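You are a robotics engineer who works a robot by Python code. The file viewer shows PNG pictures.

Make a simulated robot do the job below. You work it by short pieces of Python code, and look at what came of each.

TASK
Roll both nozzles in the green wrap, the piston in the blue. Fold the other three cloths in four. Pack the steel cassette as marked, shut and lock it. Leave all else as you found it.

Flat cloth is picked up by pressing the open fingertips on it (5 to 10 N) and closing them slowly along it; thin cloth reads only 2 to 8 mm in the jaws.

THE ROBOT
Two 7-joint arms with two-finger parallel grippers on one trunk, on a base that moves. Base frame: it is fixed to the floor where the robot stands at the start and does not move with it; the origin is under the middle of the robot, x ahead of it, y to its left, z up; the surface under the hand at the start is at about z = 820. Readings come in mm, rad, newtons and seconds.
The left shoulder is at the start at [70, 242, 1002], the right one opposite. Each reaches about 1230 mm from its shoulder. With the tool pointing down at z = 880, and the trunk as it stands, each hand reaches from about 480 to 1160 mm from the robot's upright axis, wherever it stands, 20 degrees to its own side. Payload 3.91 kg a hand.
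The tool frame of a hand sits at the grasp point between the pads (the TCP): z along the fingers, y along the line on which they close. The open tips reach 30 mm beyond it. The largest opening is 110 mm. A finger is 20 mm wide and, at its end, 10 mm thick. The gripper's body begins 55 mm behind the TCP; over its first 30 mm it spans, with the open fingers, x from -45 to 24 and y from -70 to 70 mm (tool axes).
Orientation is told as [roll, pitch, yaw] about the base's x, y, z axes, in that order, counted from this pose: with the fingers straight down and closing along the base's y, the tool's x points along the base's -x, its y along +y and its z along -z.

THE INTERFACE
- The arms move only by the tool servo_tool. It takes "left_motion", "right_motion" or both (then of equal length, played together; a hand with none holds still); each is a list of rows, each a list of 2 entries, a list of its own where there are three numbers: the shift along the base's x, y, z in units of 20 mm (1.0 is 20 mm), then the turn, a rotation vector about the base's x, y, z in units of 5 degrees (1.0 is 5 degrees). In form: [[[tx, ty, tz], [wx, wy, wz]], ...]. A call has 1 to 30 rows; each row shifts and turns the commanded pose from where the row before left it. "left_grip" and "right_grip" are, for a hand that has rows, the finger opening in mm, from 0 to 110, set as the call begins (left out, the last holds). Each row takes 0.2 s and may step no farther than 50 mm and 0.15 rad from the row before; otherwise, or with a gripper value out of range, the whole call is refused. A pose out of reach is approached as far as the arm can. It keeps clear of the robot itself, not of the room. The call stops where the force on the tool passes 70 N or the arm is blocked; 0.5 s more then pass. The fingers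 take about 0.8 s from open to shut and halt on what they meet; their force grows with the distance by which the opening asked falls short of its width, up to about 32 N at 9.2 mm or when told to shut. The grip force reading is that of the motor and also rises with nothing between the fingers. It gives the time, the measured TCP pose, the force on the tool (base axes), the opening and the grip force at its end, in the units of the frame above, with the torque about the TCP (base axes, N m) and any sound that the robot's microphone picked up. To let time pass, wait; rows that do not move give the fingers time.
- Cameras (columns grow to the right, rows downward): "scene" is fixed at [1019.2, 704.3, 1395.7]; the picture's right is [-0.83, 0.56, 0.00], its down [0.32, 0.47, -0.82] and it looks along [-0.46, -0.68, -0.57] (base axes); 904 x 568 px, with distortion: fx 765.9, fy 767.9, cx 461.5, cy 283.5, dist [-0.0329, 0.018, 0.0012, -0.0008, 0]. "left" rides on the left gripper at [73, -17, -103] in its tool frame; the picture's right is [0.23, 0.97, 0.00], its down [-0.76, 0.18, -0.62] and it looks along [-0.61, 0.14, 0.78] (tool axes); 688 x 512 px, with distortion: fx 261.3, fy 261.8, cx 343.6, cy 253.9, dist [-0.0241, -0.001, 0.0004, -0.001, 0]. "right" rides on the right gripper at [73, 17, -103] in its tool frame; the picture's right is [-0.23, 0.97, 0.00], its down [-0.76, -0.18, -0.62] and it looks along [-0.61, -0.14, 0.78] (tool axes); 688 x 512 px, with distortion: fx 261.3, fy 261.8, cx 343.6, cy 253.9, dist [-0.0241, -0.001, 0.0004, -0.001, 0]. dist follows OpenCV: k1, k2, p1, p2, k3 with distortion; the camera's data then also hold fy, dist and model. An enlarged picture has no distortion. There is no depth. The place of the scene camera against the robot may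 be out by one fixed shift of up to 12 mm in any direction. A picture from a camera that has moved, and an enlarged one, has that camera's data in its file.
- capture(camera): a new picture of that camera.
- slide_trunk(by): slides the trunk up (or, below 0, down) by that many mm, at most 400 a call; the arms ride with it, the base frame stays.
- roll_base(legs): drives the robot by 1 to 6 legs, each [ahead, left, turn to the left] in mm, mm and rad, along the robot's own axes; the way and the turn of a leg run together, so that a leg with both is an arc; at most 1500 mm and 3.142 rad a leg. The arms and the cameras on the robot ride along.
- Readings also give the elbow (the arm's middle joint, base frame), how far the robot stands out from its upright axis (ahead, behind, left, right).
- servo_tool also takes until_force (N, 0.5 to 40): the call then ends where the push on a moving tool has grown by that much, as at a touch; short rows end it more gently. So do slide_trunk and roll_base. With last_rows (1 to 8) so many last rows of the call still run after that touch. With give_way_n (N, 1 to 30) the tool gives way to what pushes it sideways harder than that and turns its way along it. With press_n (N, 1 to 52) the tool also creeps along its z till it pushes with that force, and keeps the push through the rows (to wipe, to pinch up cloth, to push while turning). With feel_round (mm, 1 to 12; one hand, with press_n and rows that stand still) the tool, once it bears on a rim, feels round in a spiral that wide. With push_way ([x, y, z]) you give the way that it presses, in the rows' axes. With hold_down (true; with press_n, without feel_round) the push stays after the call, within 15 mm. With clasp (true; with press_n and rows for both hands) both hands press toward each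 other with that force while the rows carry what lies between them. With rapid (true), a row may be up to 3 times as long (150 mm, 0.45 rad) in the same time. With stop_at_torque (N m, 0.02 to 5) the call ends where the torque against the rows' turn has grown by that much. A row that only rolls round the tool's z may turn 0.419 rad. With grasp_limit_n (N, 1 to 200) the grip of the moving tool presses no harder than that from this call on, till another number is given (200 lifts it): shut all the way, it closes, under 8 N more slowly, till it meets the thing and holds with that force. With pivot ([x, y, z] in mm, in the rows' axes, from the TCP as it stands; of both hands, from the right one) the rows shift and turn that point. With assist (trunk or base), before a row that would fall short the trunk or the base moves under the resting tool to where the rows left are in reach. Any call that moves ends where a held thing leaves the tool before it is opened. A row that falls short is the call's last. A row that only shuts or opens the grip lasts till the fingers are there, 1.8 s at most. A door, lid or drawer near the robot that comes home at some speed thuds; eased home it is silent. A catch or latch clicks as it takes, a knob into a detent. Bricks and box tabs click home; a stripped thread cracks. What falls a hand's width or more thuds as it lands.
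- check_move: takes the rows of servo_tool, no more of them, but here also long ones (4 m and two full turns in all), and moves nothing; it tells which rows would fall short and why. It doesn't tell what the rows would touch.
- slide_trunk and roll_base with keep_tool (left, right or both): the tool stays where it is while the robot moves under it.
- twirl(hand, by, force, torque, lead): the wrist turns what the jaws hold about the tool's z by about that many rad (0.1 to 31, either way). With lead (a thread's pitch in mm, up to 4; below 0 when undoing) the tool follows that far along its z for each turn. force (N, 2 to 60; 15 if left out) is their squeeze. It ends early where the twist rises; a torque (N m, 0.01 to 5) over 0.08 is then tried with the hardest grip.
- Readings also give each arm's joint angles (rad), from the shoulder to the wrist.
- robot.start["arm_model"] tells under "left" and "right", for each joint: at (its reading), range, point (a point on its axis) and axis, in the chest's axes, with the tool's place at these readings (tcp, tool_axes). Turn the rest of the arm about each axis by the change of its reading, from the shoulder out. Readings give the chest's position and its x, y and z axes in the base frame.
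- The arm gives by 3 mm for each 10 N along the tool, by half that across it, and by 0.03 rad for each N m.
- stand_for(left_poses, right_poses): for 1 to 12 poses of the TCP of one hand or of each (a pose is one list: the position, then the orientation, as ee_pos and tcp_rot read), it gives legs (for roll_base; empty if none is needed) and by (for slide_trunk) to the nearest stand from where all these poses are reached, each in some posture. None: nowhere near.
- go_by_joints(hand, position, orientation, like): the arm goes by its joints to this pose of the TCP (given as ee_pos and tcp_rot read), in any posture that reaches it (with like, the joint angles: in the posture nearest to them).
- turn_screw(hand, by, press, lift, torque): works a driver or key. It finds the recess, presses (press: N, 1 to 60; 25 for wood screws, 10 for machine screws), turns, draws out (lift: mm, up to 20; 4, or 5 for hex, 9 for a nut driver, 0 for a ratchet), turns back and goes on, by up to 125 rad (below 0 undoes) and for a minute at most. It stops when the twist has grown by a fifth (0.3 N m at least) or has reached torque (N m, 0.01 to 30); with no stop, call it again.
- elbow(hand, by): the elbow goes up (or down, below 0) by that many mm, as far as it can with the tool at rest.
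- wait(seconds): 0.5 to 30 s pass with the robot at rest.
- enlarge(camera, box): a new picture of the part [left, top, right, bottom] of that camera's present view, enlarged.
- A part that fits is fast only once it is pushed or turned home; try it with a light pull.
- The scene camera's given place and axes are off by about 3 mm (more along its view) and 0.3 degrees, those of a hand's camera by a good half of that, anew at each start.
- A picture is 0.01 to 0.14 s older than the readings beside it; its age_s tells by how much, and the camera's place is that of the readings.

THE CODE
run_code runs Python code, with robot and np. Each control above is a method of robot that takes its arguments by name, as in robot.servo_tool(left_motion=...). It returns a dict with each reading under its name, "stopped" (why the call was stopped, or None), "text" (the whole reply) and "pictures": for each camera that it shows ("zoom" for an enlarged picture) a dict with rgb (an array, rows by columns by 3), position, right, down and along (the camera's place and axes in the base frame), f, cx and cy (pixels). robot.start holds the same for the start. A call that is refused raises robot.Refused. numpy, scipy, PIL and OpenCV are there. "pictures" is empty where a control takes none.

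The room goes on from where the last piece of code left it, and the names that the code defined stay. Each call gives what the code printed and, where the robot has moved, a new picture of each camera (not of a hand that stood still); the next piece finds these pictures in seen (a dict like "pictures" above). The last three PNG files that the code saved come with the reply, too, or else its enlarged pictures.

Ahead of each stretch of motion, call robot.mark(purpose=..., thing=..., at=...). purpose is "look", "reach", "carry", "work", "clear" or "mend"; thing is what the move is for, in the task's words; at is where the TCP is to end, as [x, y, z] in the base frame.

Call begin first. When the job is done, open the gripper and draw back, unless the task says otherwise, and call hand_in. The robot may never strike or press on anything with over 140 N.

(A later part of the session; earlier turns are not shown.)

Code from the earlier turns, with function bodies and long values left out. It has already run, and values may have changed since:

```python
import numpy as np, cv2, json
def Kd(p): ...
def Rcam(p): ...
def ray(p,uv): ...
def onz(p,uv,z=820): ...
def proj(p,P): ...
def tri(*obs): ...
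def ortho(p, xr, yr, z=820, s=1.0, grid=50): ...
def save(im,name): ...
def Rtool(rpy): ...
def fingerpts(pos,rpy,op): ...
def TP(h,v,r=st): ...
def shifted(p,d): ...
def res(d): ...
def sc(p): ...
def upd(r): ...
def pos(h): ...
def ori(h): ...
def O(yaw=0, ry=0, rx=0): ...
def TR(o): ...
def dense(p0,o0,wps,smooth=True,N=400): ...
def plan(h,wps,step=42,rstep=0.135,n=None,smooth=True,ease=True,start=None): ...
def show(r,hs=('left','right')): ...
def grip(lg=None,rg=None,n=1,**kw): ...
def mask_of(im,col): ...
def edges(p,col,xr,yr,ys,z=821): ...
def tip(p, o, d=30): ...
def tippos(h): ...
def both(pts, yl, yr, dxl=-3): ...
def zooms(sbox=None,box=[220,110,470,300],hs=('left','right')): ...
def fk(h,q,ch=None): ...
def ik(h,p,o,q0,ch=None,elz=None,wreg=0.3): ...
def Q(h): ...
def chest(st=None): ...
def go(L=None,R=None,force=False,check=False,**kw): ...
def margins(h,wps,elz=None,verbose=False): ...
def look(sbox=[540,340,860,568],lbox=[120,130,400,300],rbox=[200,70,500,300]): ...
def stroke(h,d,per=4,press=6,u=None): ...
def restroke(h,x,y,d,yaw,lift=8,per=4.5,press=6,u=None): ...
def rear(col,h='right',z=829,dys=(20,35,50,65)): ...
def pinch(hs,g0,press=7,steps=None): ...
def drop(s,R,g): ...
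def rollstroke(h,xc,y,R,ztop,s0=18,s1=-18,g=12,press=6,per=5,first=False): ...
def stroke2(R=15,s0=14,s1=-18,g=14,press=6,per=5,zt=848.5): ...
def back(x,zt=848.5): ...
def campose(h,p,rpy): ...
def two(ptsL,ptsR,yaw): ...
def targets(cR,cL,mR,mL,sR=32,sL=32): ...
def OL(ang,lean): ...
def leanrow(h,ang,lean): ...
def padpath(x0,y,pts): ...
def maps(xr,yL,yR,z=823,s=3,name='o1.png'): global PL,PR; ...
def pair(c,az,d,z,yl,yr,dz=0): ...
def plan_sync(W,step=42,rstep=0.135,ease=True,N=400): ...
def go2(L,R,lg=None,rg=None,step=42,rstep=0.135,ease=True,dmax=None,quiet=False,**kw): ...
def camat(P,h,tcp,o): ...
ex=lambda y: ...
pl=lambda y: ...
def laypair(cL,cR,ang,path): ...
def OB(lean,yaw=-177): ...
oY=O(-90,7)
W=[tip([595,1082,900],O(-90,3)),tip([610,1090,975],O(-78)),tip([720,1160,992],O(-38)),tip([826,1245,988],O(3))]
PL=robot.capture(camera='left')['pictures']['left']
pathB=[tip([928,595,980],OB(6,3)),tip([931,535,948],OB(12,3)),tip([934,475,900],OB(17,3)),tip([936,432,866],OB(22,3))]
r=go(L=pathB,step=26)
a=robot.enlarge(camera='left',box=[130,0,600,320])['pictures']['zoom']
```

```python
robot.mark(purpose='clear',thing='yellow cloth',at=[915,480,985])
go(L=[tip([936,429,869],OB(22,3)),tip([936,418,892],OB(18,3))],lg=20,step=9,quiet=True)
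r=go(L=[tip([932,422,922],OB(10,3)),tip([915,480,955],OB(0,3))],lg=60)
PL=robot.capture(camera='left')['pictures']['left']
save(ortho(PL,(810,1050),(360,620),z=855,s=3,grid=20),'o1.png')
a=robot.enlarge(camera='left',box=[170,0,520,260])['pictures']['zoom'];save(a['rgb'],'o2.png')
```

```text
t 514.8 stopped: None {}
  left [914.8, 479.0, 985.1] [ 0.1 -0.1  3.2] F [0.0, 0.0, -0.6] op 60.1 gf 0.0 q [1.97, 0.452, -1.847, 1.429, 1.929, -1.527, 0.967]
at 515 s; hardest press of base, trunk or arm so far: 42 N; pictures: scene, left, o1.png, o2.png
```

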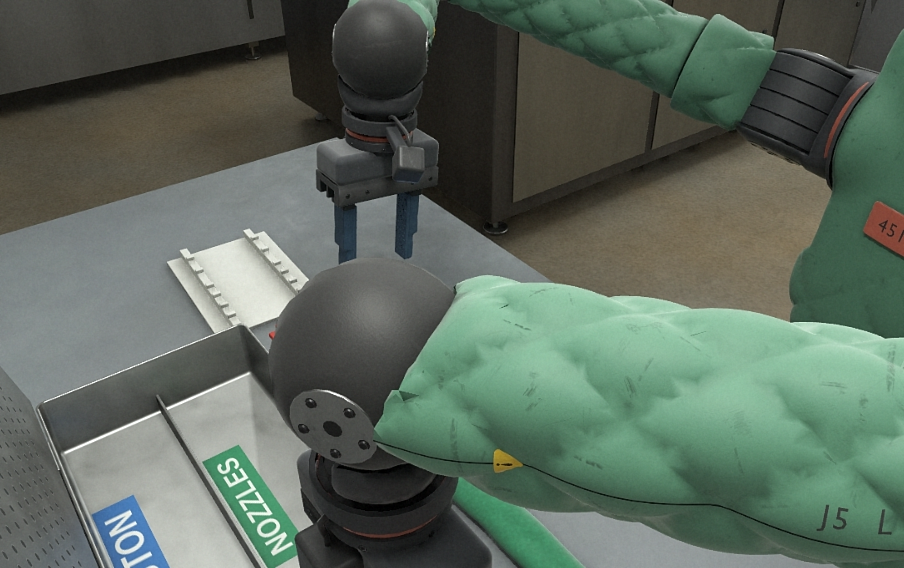

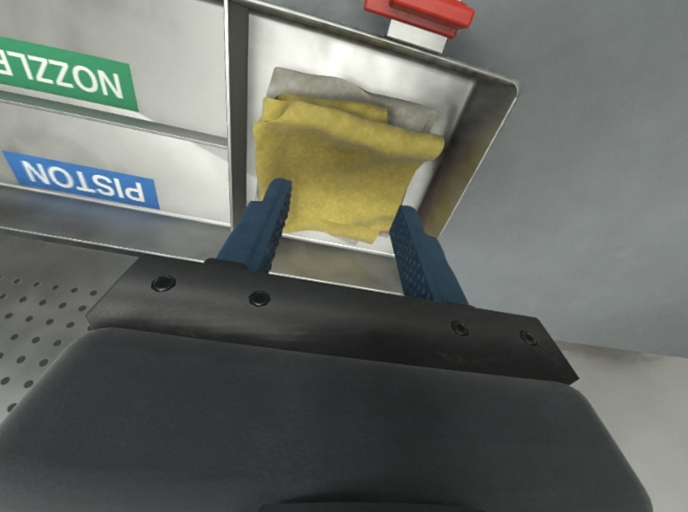

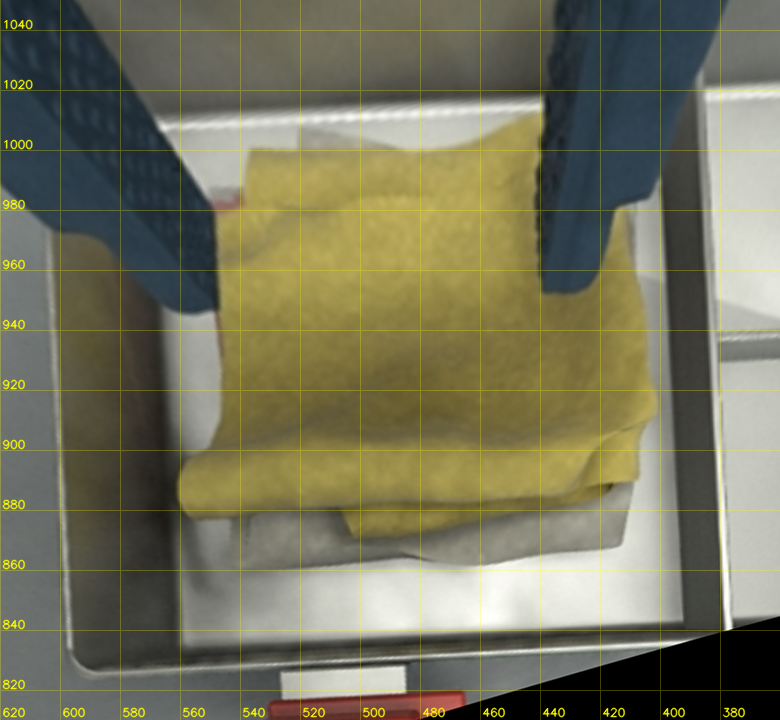

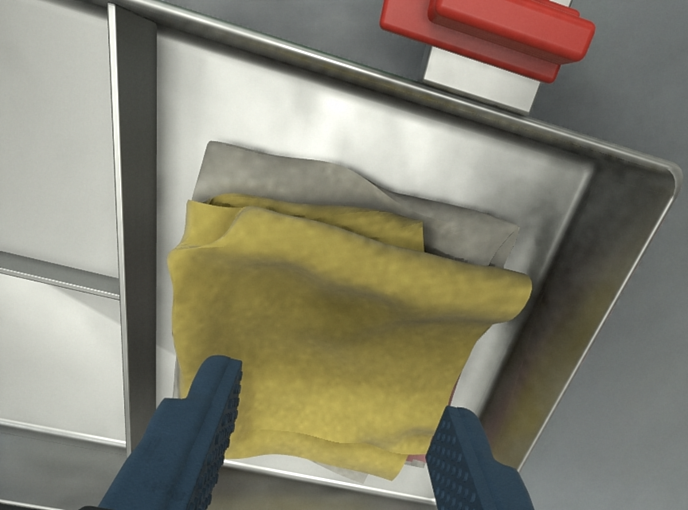

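```python
PA=PL
robot.mark(purpose='mend',thing='yellow cloth',at=[888,505,940])
r=go(L=[tip([888,505,912],O(-87))],lg=38)
PL=robot.capture(camera='left')['pictures']['left']
save(ortho(PL,(810,1050),(360,620),z=865,s=3,grid=20),'o1.png')
ZB=robot.enlarge(camera='left',box=[240,40,600,310])['pictures']['zoom'];save(ZB['rgb'],'o2.png')
```

```text
t 517.8 stopped: None {}
  left [888.7, 506.3, 942.0] [ -0.2   0.4 -87.3] F [0.0, 0.2, -0.2] op 38.1 gf 0.0 q [1.861, 0.543, -1.737, 1.545, 1.81, -1.564, -0.555]
at 518 s; hardest press of base, trunk or arm so far: 42 N; pictures: scene, left, o1.png, o2.png
```

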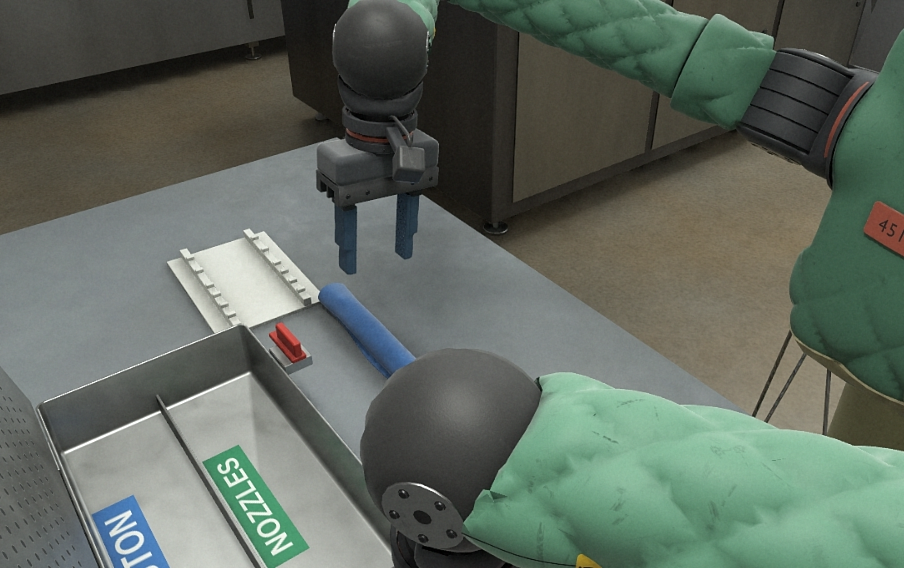

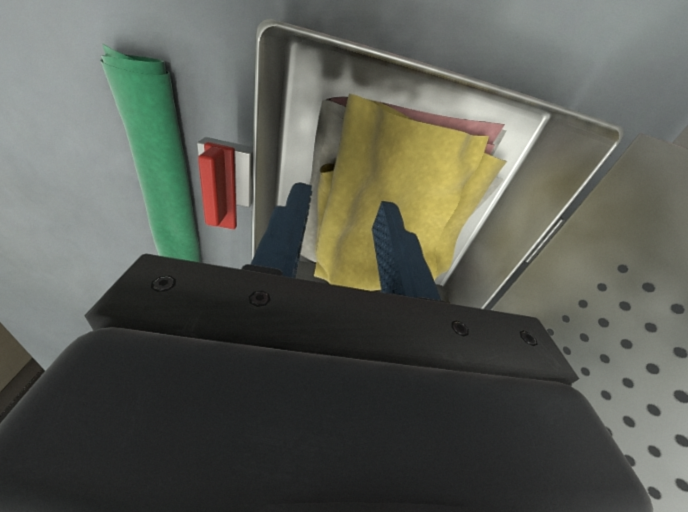

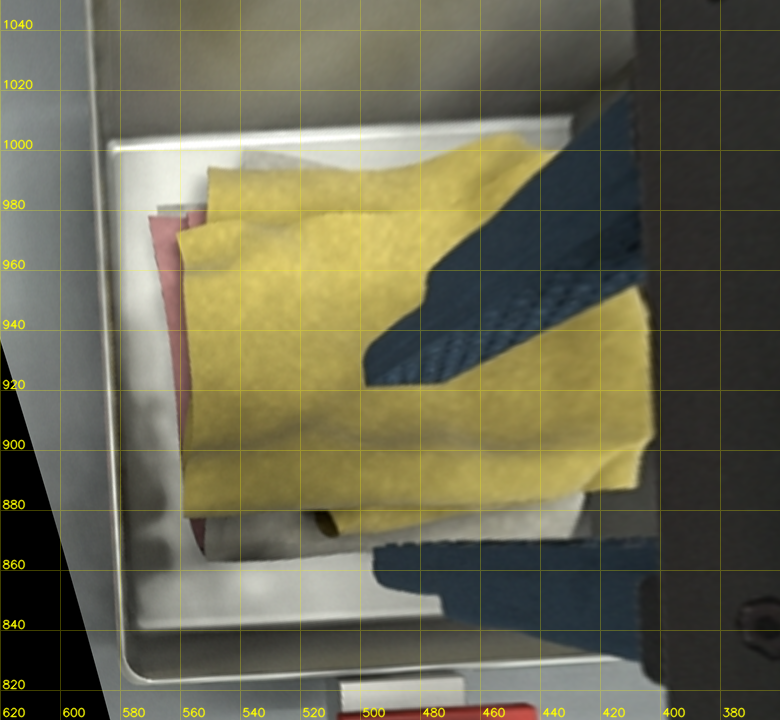

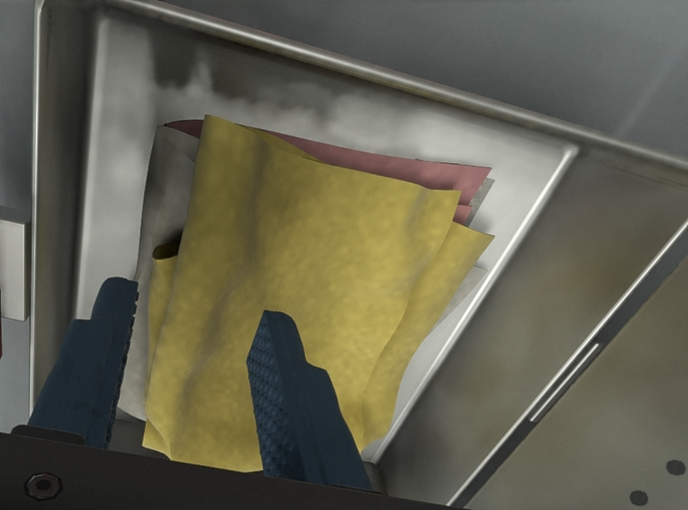

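```python
def P_(p,x,y,z): return (p,proj(p,[[x,y,z]])[0])
for n,a,b in [('top closed corner',(878,556),(877,558.5)),('bottom closed corner',(871,503),(872,509)),('2nd free corner',(1000,537),(994,551)),('ridge end',(889,407),(887,408)),('ridge front',(913,401),(905,402)),('white corner',(1008,521),(1000,539))]:
    X,e=tri(P_(PA,*a,855),P_(PL,*b,865));print(n,X.round(1),np.round(e,1))
```

```text
top closed corner [878.  557.1 852.5] [0.4 0.4]
bottom closed corner [871.9 503.8 850.9] [0.4 0.4]
2nd free corner [1018.   545.9  829.3] [0.6 0.6]
ridge end [886.8 409.5 866.6] [0. 0.]
ridge front [906.5 404.9 869. ] [2.3 2.3]
white corner [1031.2  529.9  822. ] [0.1 0.1]
at 518 s; hardest press of base, trunk or arm so far: 42 N; pictures: none, as the robot has not moved
```

```python
o=O(-87)
robot.mark(purpose='mend',thing='yellow cloth',at=[892,492,884])
go(L=[tip([889,528,880],o),tip([889,528,849],o)],lg=28,quiet=True,step=20)
r=go(L=[tip([896,528,850],o)],lg=6,n=3)
a=robot.enlarge(camera='left',box=[240,40,600,310])['pictures']['zoom'];save(a['rgb'],'o3.png')
r=go(L=[tip([895,520,856],o),tip([893,491,855],o)],step=10)
a=robot.enlarge(camera='left',box=[240,40,600,310])['pictures']['zoom'];save(a['rgb'],'o2.png')
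```

```text
t 520.9 stopped: None {}
  left [895.9, 527.3, 880.5] [  0.   -0.2 -86.8] F [-0.1, 0.3, -0.3] op 6.2 gf 0.1 q [1.801, 0.574, -1.766, 1.559, 1.761, -1.496, -0.567]
t 522.4 stopped: None {}
  left [893.3, 491.5, 884.5] [  0.2   0.2 -87.3] F [-0.1, 0.6, -0.2] op 6.2 gf 0.1 q [1.808, 0.522, -1.766, 1.548, 1.766, -1.496, -0.536]
at 523 s; hardest press of base, trunk or arm so far: 42 N; pictures: scene, left, o3.png, o2.png
```

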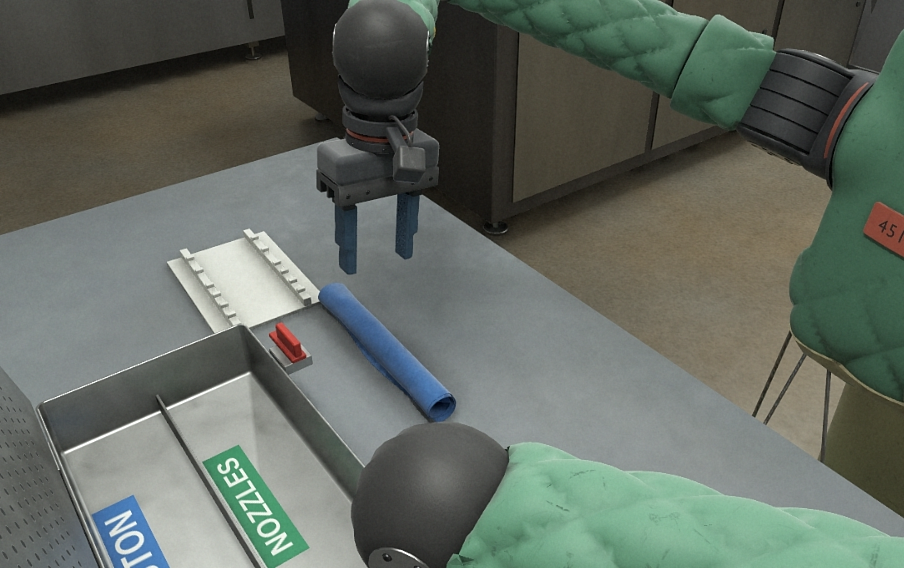

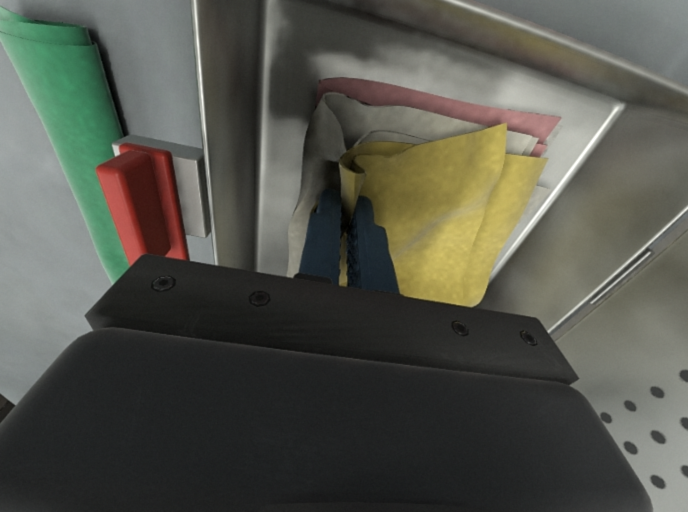

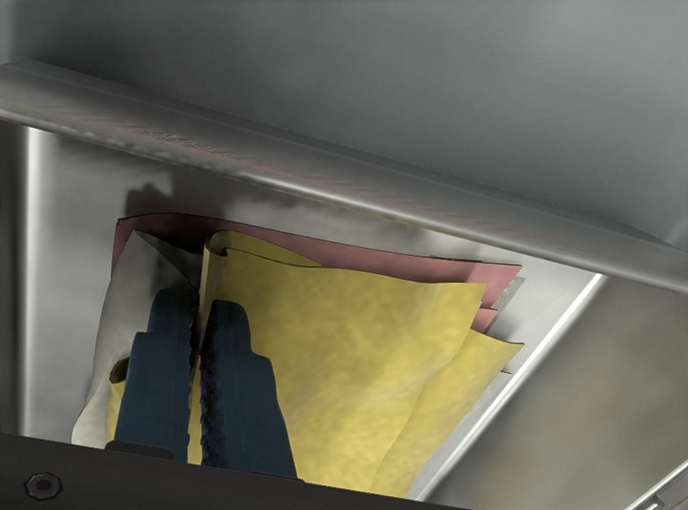

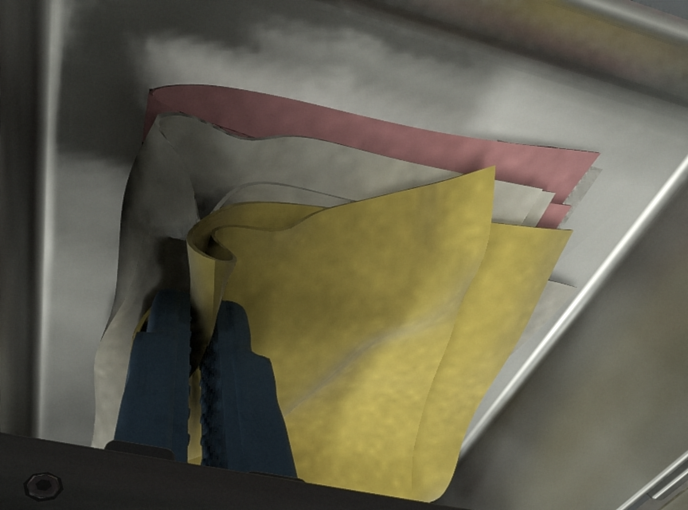

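```python
robot.mark(purpose='clear',thing='yellow cloth',at=[880,500,960])
go(L=[tip([880,491,857],o),tip([876,491,880],o)],lg=22,step=9,quiet=True)
r=go(L=[tip([872,495,935],o)],lg=60)
PL=robot.capture(camera='left')['pictures']['left']
save(ortho(PL,(810,1050),(360,620),z=850,s=3,grid=20),'o1.png')
ZB=robot.enlarge(camera='left',box=[280,60,580,290])['pictures']['zoom'];save(ZB['rgb'],'o2.png')
```

```text
t 525.4 stopped: None {}
  left [871.6, 494.7, 964.7] [ -0.2   0.  -86.8] F [-0.1, 0.0, -0.3] op 60.2 gf 0.1 q [1.888, 0.541, -1.728, 1.574, 1.838, -1.576, -0.515]
at 525 s; hardest press of base, trunk or arm so far: 42 N; pictures: scene, left, o1.png, o2.png
```

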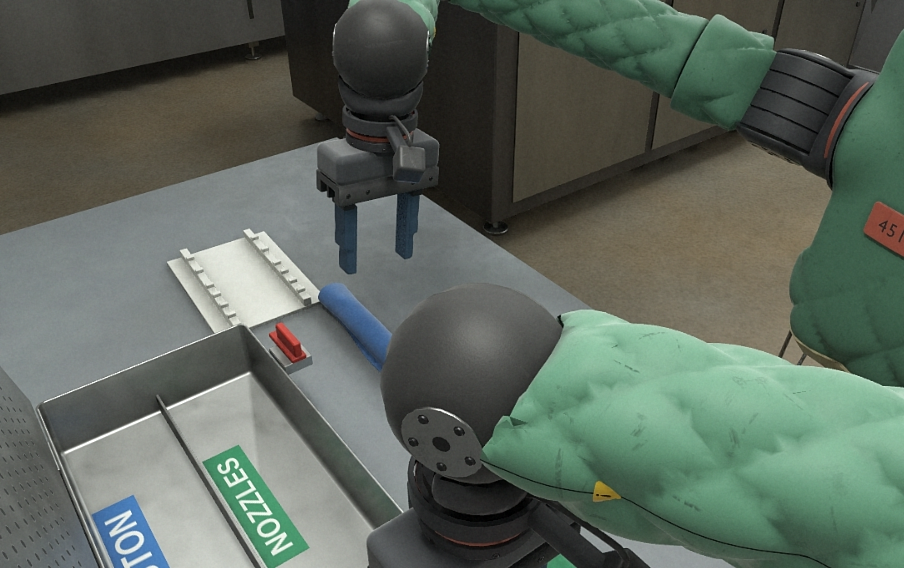

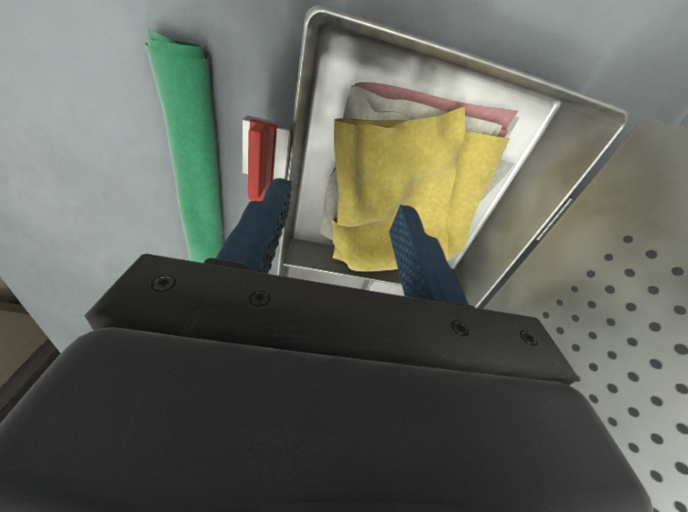

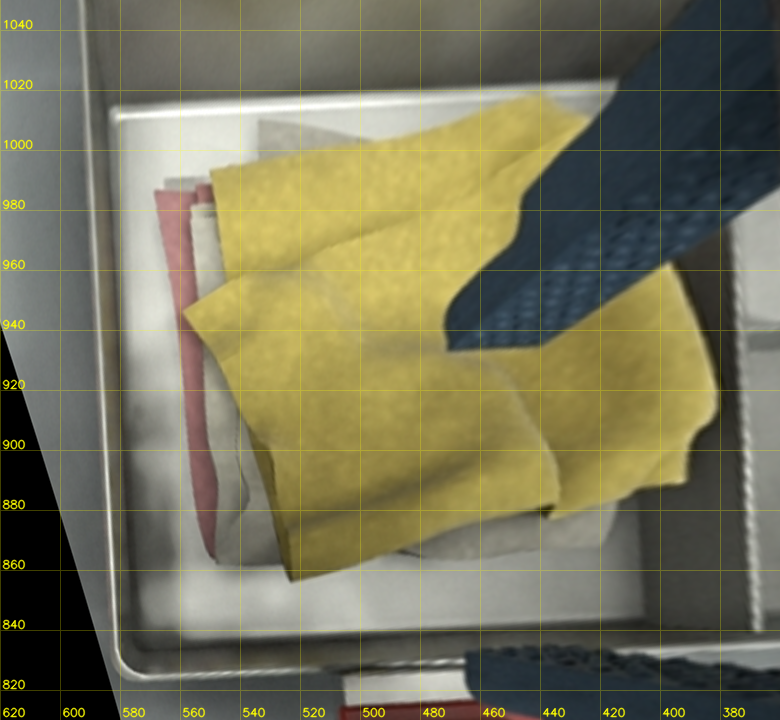

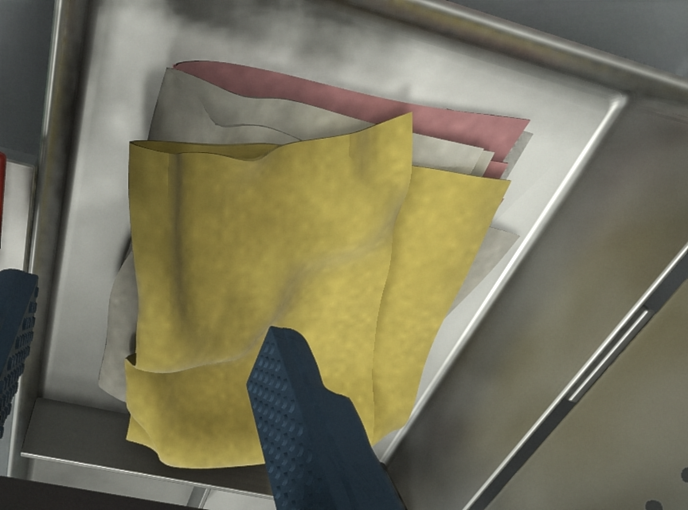

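```python
PR=robot.capture(camera='right')['pictures']['right'];PL=robot.capture(camera='left')['pictures']['left']
save(np.hstack([ortho(PR,(660,880),(-60,240),z=834,s=2.4,grid=20),ortho(PL,(660,880),(300,560),z=830,s=2.4,grid=20)]),'o1.png')
print(edges(PR,'blue',(660,800),(-60,240),[0,40,80,104,130,170],z=834))
print(edges(PL,'green',(660,800),(300,560),[400,430,460,490,520],z=830))
PS=sc(robot.capture(camera='scene')['pictures']['scene'])
save(ortho(PS,(660,1100),(-60,420),z=823,s=2,grid=20),'o2.png')
```

```text
[(0, np.float64(710.5), np.float64(737.5)), (40, np.float64(710.0), np.float64(737.0)), (80, np.float64(709.5), np.float64(738.5)), (104, np.float64(709.0), np.float64(740.0)), (130, np.float64(708.5), np.float64(738.0)), (170, np.float64(708.5), np.float64(734.5))]
[(400, np.float64(726.5), np.float64(764.5)), (430, np.float64(726.0), np.float64(763.0)), (460, np.float64(724.0), np.float64(761.5)), (490, np.float64(721.5), np.float64(758.5)), (520, np.float64(716.0), np.float64(755.5))]
at 525 s; hardest press of base, trunk or arm so far: 42 N; pictures: o1.png, o2.png
```

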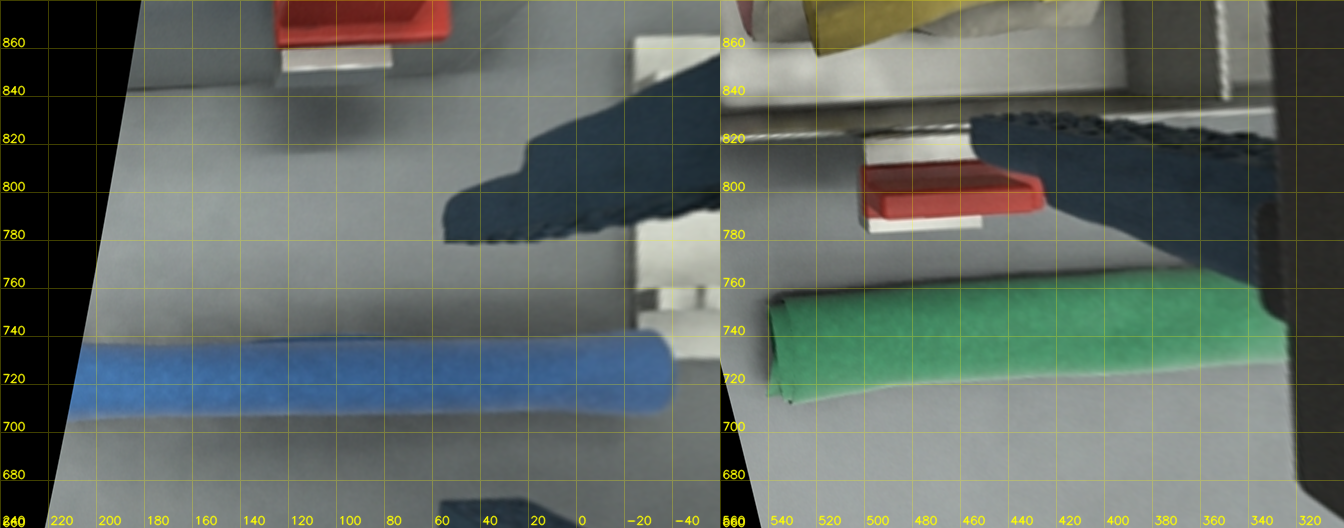

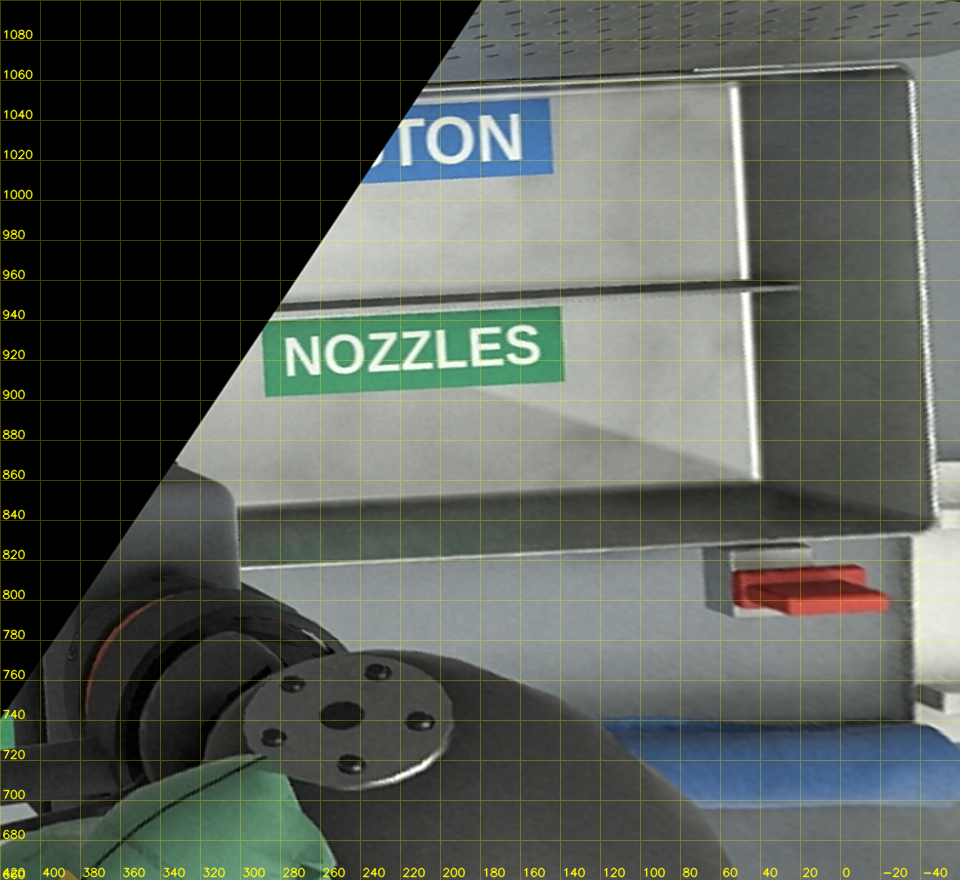

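```python
oB=OL(0.8,-6);oG=OL(2.7,0)
robot.mark(purpose='reach',thing='blue wrap with the piston',at=[720,103,854])
r=go2([tip([790,450,945],oG),tip([745,410,890],oG)],[tip([722,103,880],oB),tip([724,103,825],oB)],lg=56,rg=46,step=34)
r=grip(rg=0,n=1,grasp_limit_n=24)
a=robot.enlarge(camera='right',box=[200,0,500,300])['pictures']['zoom'];save(a['rgb'],'o2.png')
```

```text
t 527.9 stopped: None {}
  left [745.4, 410.5, 919.9] [  0.1  -0.1 -87.3] F [-0.1, 0.0, 0.0] op 56.1 gf 0.0 q [1.878, 0.515, -1.723, 1.862, 1.817, -1.491, -0.216]
  right [721.8, 103.2, 853.8] [  5.9  -0.2 -89.1] F [-0.2, 0.0, 0.4] op 45.9 gf 0.0 q [1.981, 1.058, -1.963, 2.091, -1.513, 1.389, -0.574]
t 529.9 stopped: None {}
  right [721.2, 102.4, 853.8] [  5.8   0.  -89.1] F [-0.2, -0.3, 0.0] op 28.1 gf 22.3 q [1.979, 1.061, -1.962, 2.093, -1.51, 1.389, -0.578]
at 530 s; hardest press of base, trunk or arm so far: 42 N; pictures: scene, right, left, o2.png
```

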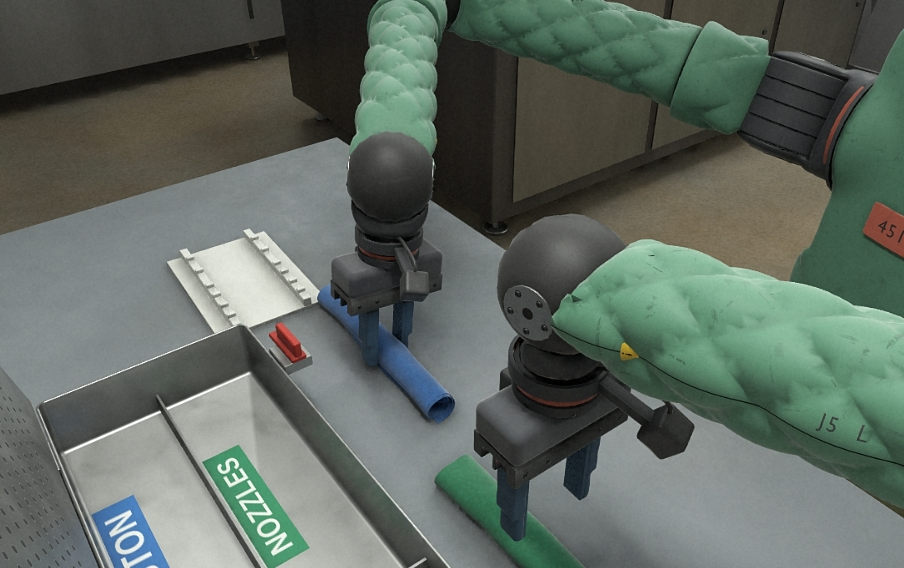

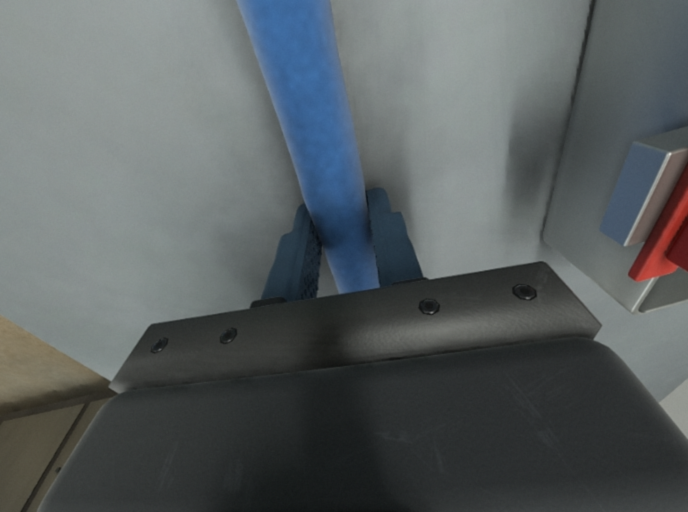

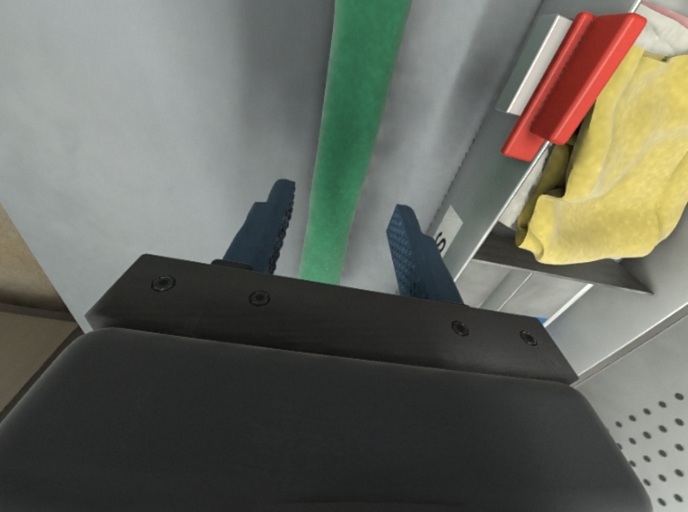

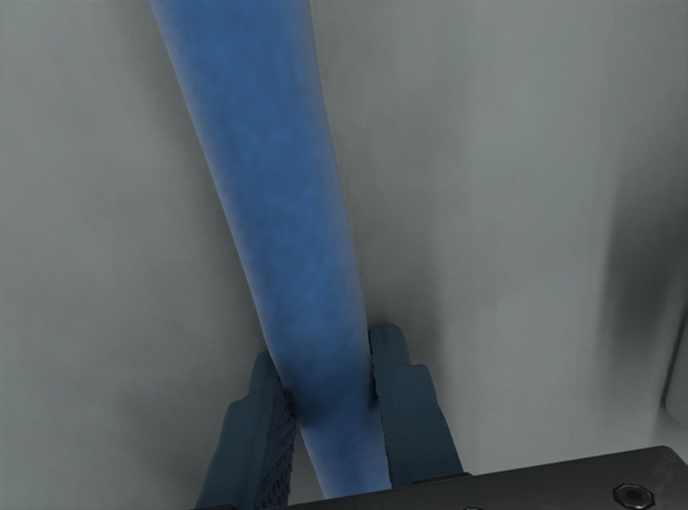

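```python
W=[tip([724,108,900],oB),tip([770,130,965],OL(1.5,-7)),tip([920,200,962],OL(2.7,-10)),tip([1003,228,895],OL(2.7,-12))]
robot.mark(purpose='carry',thing='blue wrap with the piston',at=[986,228,857])
r=go(R=W,step=34);print(r['right_wrist_torque'])
a=robot.enlarge(camera='scene',box=[0,300,330,568])['pictures']['zoom'];save(a['rgb'],'o2.png')
```

```text
t 533.2 stopped: None {}
  right [996.7, 228.4, 924.7] [ 12.2  -0.1 -87.5] F [-0.5, 0.2, -3.2] op 28.0 gf 22.5 q [1.899, 0.574, -1.874, 1.398, -1.436, 1.34, -0.81]
[0.0, -0.03, 0.0]
at 533 s; hardest press of base, trunk or arm so far: 42 N; pictures: scene, right, o2.png
```

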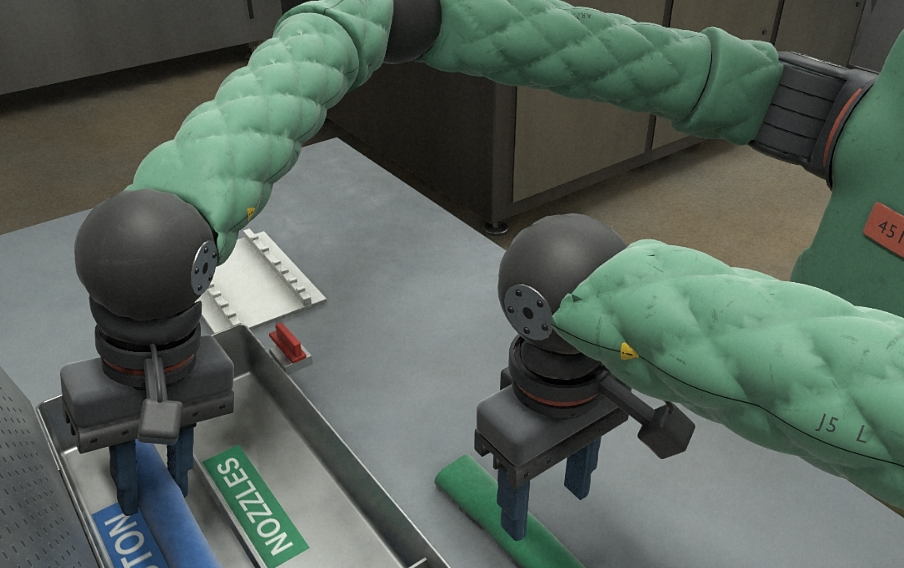

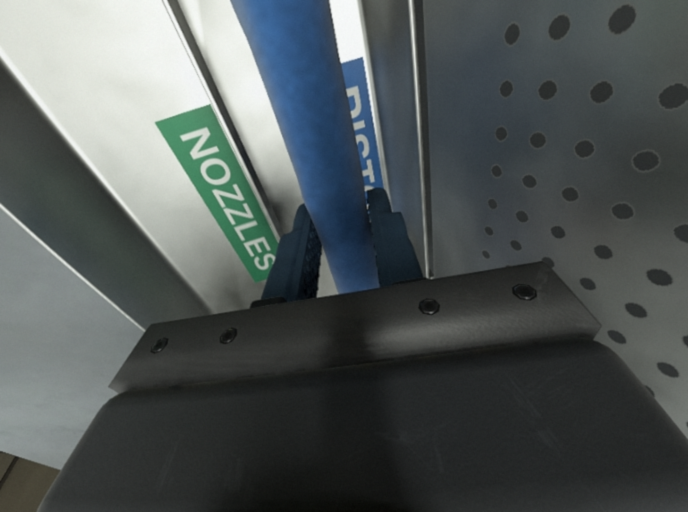

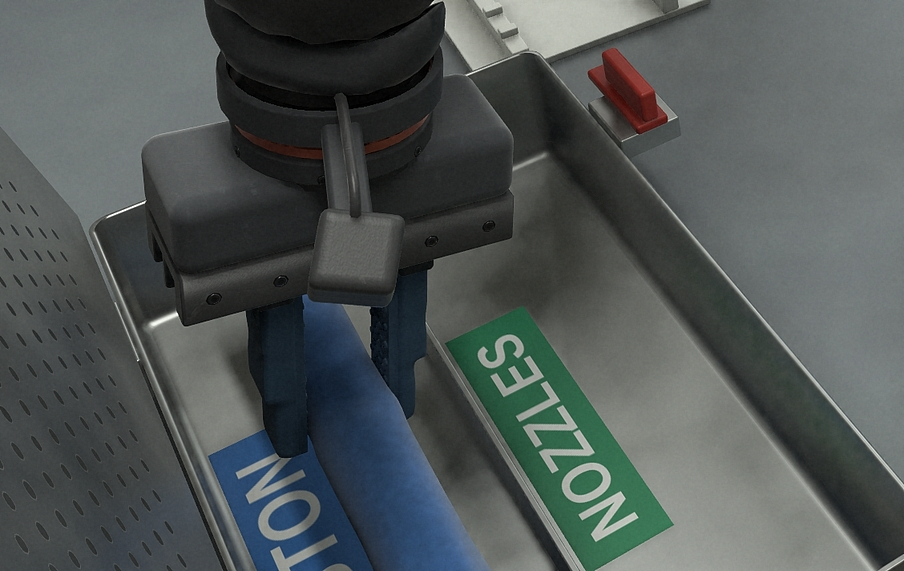

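```python
r=go(R=[tip([1009,228,856],OL(2.7,-12)),tip([995,228,832],OL(2.7,-7))],step=16,quiet=True)
r=go(R=[tip([992,228,825],OL(2.7,-6))],until_force=3.0,step=4)
a=robot.enlarge(camera='scene',box=[0,340,300,568])['pictures']['zoom'];save(a['rgb'],'o2.png')
```

```text
t 536.0 stopped: stopped in row 3 (right hand): the force on the tool changed by as much as was asked; the commanded pose now lies on the row's line, as far along as the tool got {}
  right [991.3, 227.4, 863.0] [  6.9   0.  -87. ] F [-0.3, -0.8, -1.5] op 28.0 gf 22.3 q [1.827, 0.565, -1.88, 1.377, -1.415, 1.354, -0.833]
at 536 s; hardest press of base, trunk or arm so far: 42 N; pictures: scene, right, o2.png
```

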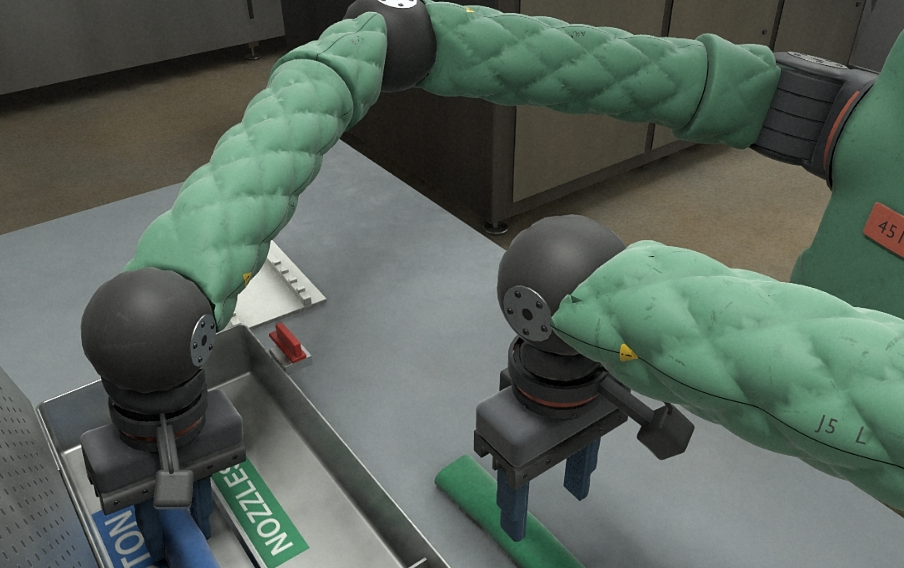

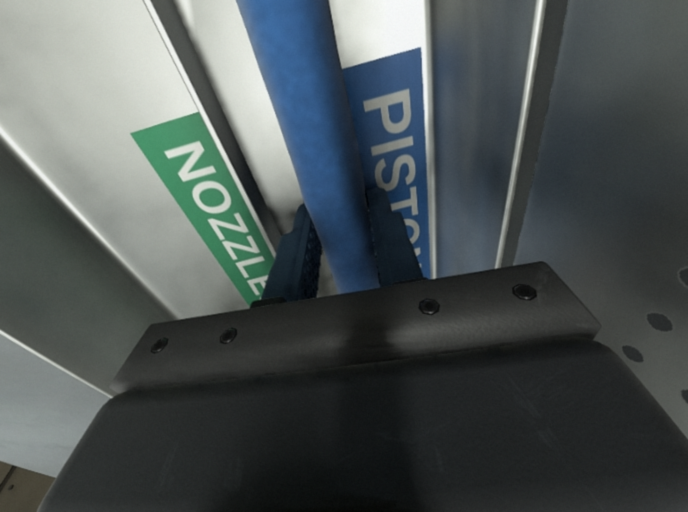

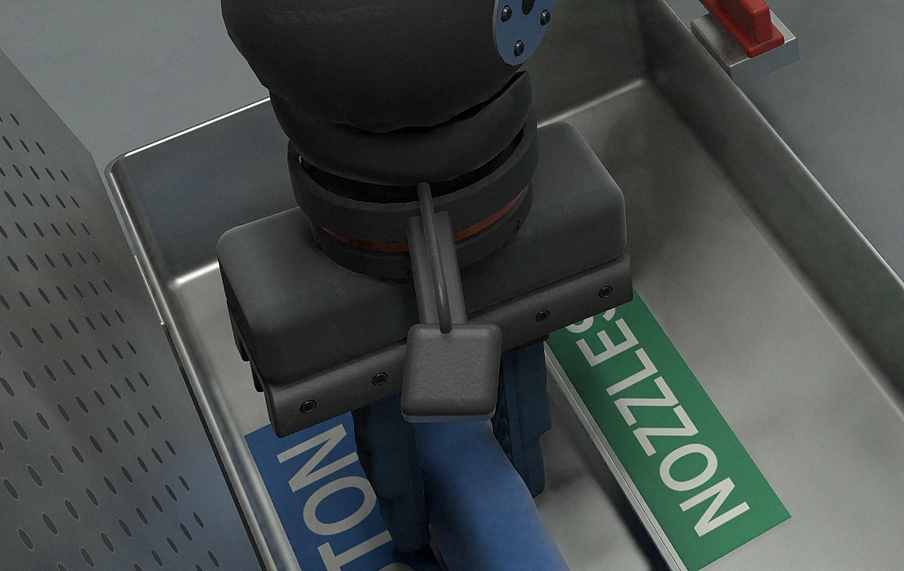

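```python
print(r['text'])
PR2=robot.capture(camera='right')['pictures']['right'];PS2=sc(robot.capture(camera='scene')['pictures']['scene'])
# NOZZLES label corners: seen now by the right camera, earlier by the scene camera
print('label corner',tri((PR2,(130,133)),(PS,(277,566))),tri((PR2,(199,112)),(PS,(251,568))))
print(onz(PR2,(130,133),823),onz(PR2,(199,112),823),onz(PR2,(420,48),823))
print(onz(seen['right'],(130,133),823))
a=robot.enlarge(camera='right',box=[200,0,480,280])['pictures']['zoom']
```

```text
time_s: 536.0
left_ee_pos: [745.5, 410.8, 919.7]
left_tcp_rot: [0.0, -0.002, -1.524]
left_wrist_force: [0.2, 0.2, 0.4]
left_wrist_torque: [-0.03, 0.04, -0.01]
left_opening: 56.1
left_finger_force: 0.0
left_joint angles: [1.88, 0.515, -1.724, 1.868, 1.817, -1.491, -0.211]
left_elbow: [570.0, 884.0, 1146.0]
right_ee_pos: [991.3, 227.4, 863.0]
right_tcp_rot: [0.12, 0.0, -1.518]
right_wrist_force: [-0.3, -0.8, -1.5]
right_wrist_torque: [0.06, -0.08, 0.0]
right_opening: 28.0
right_finger_force: 22.3
right_joint angles: [1.827, 0.565, -1.88, 1.377, -1.415, 1.354, -0.833]
right_elbow: [576.0, -95.0, 1113.0]
right joints allow a turn about the tool's z of: [3.84, -2.094]
trunk travel left (down, up): [-448.0, 492.0]
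robot x, y, heading: [36.4, 403.5, 0.007]
stands out: [1000.0, 270.0, 560.0, 600.0]
chest position: [49.1, 401.3, 1002.5]
chest axes: [[0.9999, 0.0111, -0.0115], [-0.0111, 0.9999, 0.0008], [0.0115, -0.0006, 0.9999]]
hardest press of base, trunk or arm so far: 42 N
stops so far: 1
stopped in row 3 (right hand): the force on the tool changed by as much as was asked; the commanded pose now lies on the row's line, as far along as the tool got
label corner (array([926.97279882, 295.87945965, 844.85424739]), [11.131306748114808, 11.131306748114996]) (array([950.07633028, 292.60960496, 844.34173299]), [4.251662887208473, 4.251662887208292])
[902.10774149 288.08864524 823.        ] [937.79488386 289.66380999 823.        ] [1044.68818322  295.0828355   823.        ]
[902.10774149 288.08864524 823.        ]
at 536 s; hardest press of base, trunk or arm so far: 42 N; pictures: 813_zoom.png
```

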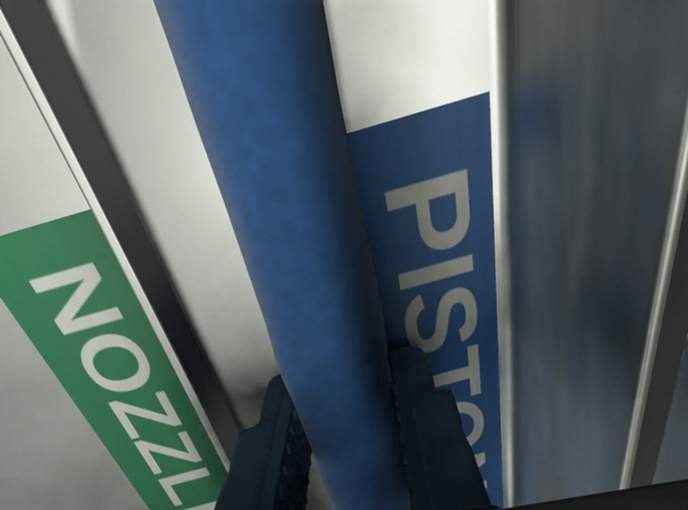

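```python
r=go(R=[tip([992,228,826.5],OL(2.7,-6))],until_force=4.0,step=2);print(r['right_wrist_torque'])
a=robot.enlarge(camera='scene',box=[100,450,280,568])['pictures']['zoom'];save(a['rgb'],'o2.png')
```

```text
t 537.2 stopped: stopped in row 4 (right hand): the force on the tool changed by as much as was asked; the commanded pose now lies on the row's line, as far along as the tool got {}
  right [991.0, 227.5, 862.6] [  6.2  -0.1 -87.6] F [0.1, -0.1, -0.9] op 28.0 gf 22.1 q [1.826, 0.562, -1.878, 1.37, -1.407, 1.365, -0.829]
[-0.06, -0.01, -0.01]
at 537 s; hardest press of base, trunk or arm so far: 42 N; pictures: scene, o2.png
```

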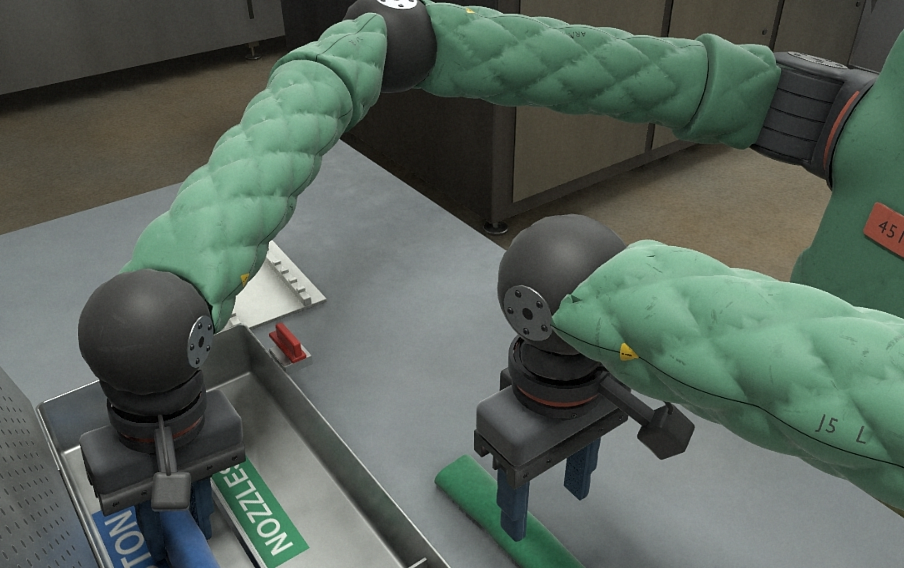

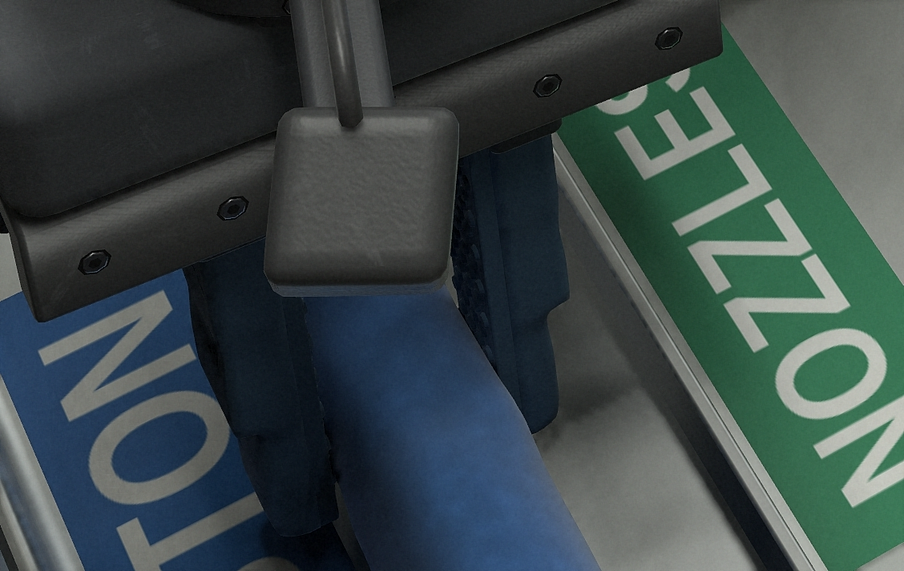

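```python
robot.mark(purpose='clear',thing='blue wrap with the piston',at=[940,180,975])
grip(rg=42,n=1,grasp_limit_n=200)
r=go2([tip([745,410,860],oG),tip([745,410,822],oG)],[tip([987,228,890],OL(2.7,-6)),tip([945,190,945],OL(2.7,-6))],step=30)
PR=robot.capture(camera='right')['pictures']['right']
a=robot.enlarge(camera='scene',box=[0,380,300,568])['pictures']['zoom'];save(a['rgb'],'o2.png')
a=robot.enlarge(camera='right',box=[300,0,560,280])['pictures']['zoom'];save(a['rgb'],'o3.png')
```

```text
t 537.7 stopped: None {}
  right [991.2, 227.6, 861.9] [  6.1  -0.1 -87.6] F [-0.6, 0.0, 0.1] op 42.1 gf 0.7 q [1.826, 0.56, -1.878, 1.368, -1.407, 1.365, -0.831]
t 539.5 stopped: None {}
  left [745.1, 410.5, 851.4] [  0.1  -0.1 -87.3] F [-0.2, 0.1, -0.1] op 56.1 gf 0.1 q [1.812, 0.511, -1.773, 1.885, 1.735, -1.424, -0.194]
  right [942.3, 189.3, 974.8] [  6.1   0.2 -87.2] F [-0.1, 0.0, 0.2] op 42.0 gf 0.0 q [1.951, 0.665, -1.834, 1.484, -1.353, 1.487, -0.826]
at 540 s; hardest press of base, trunk or arm so far: 42 N; pictures: scene, right, left, o2.png, o3.png
```

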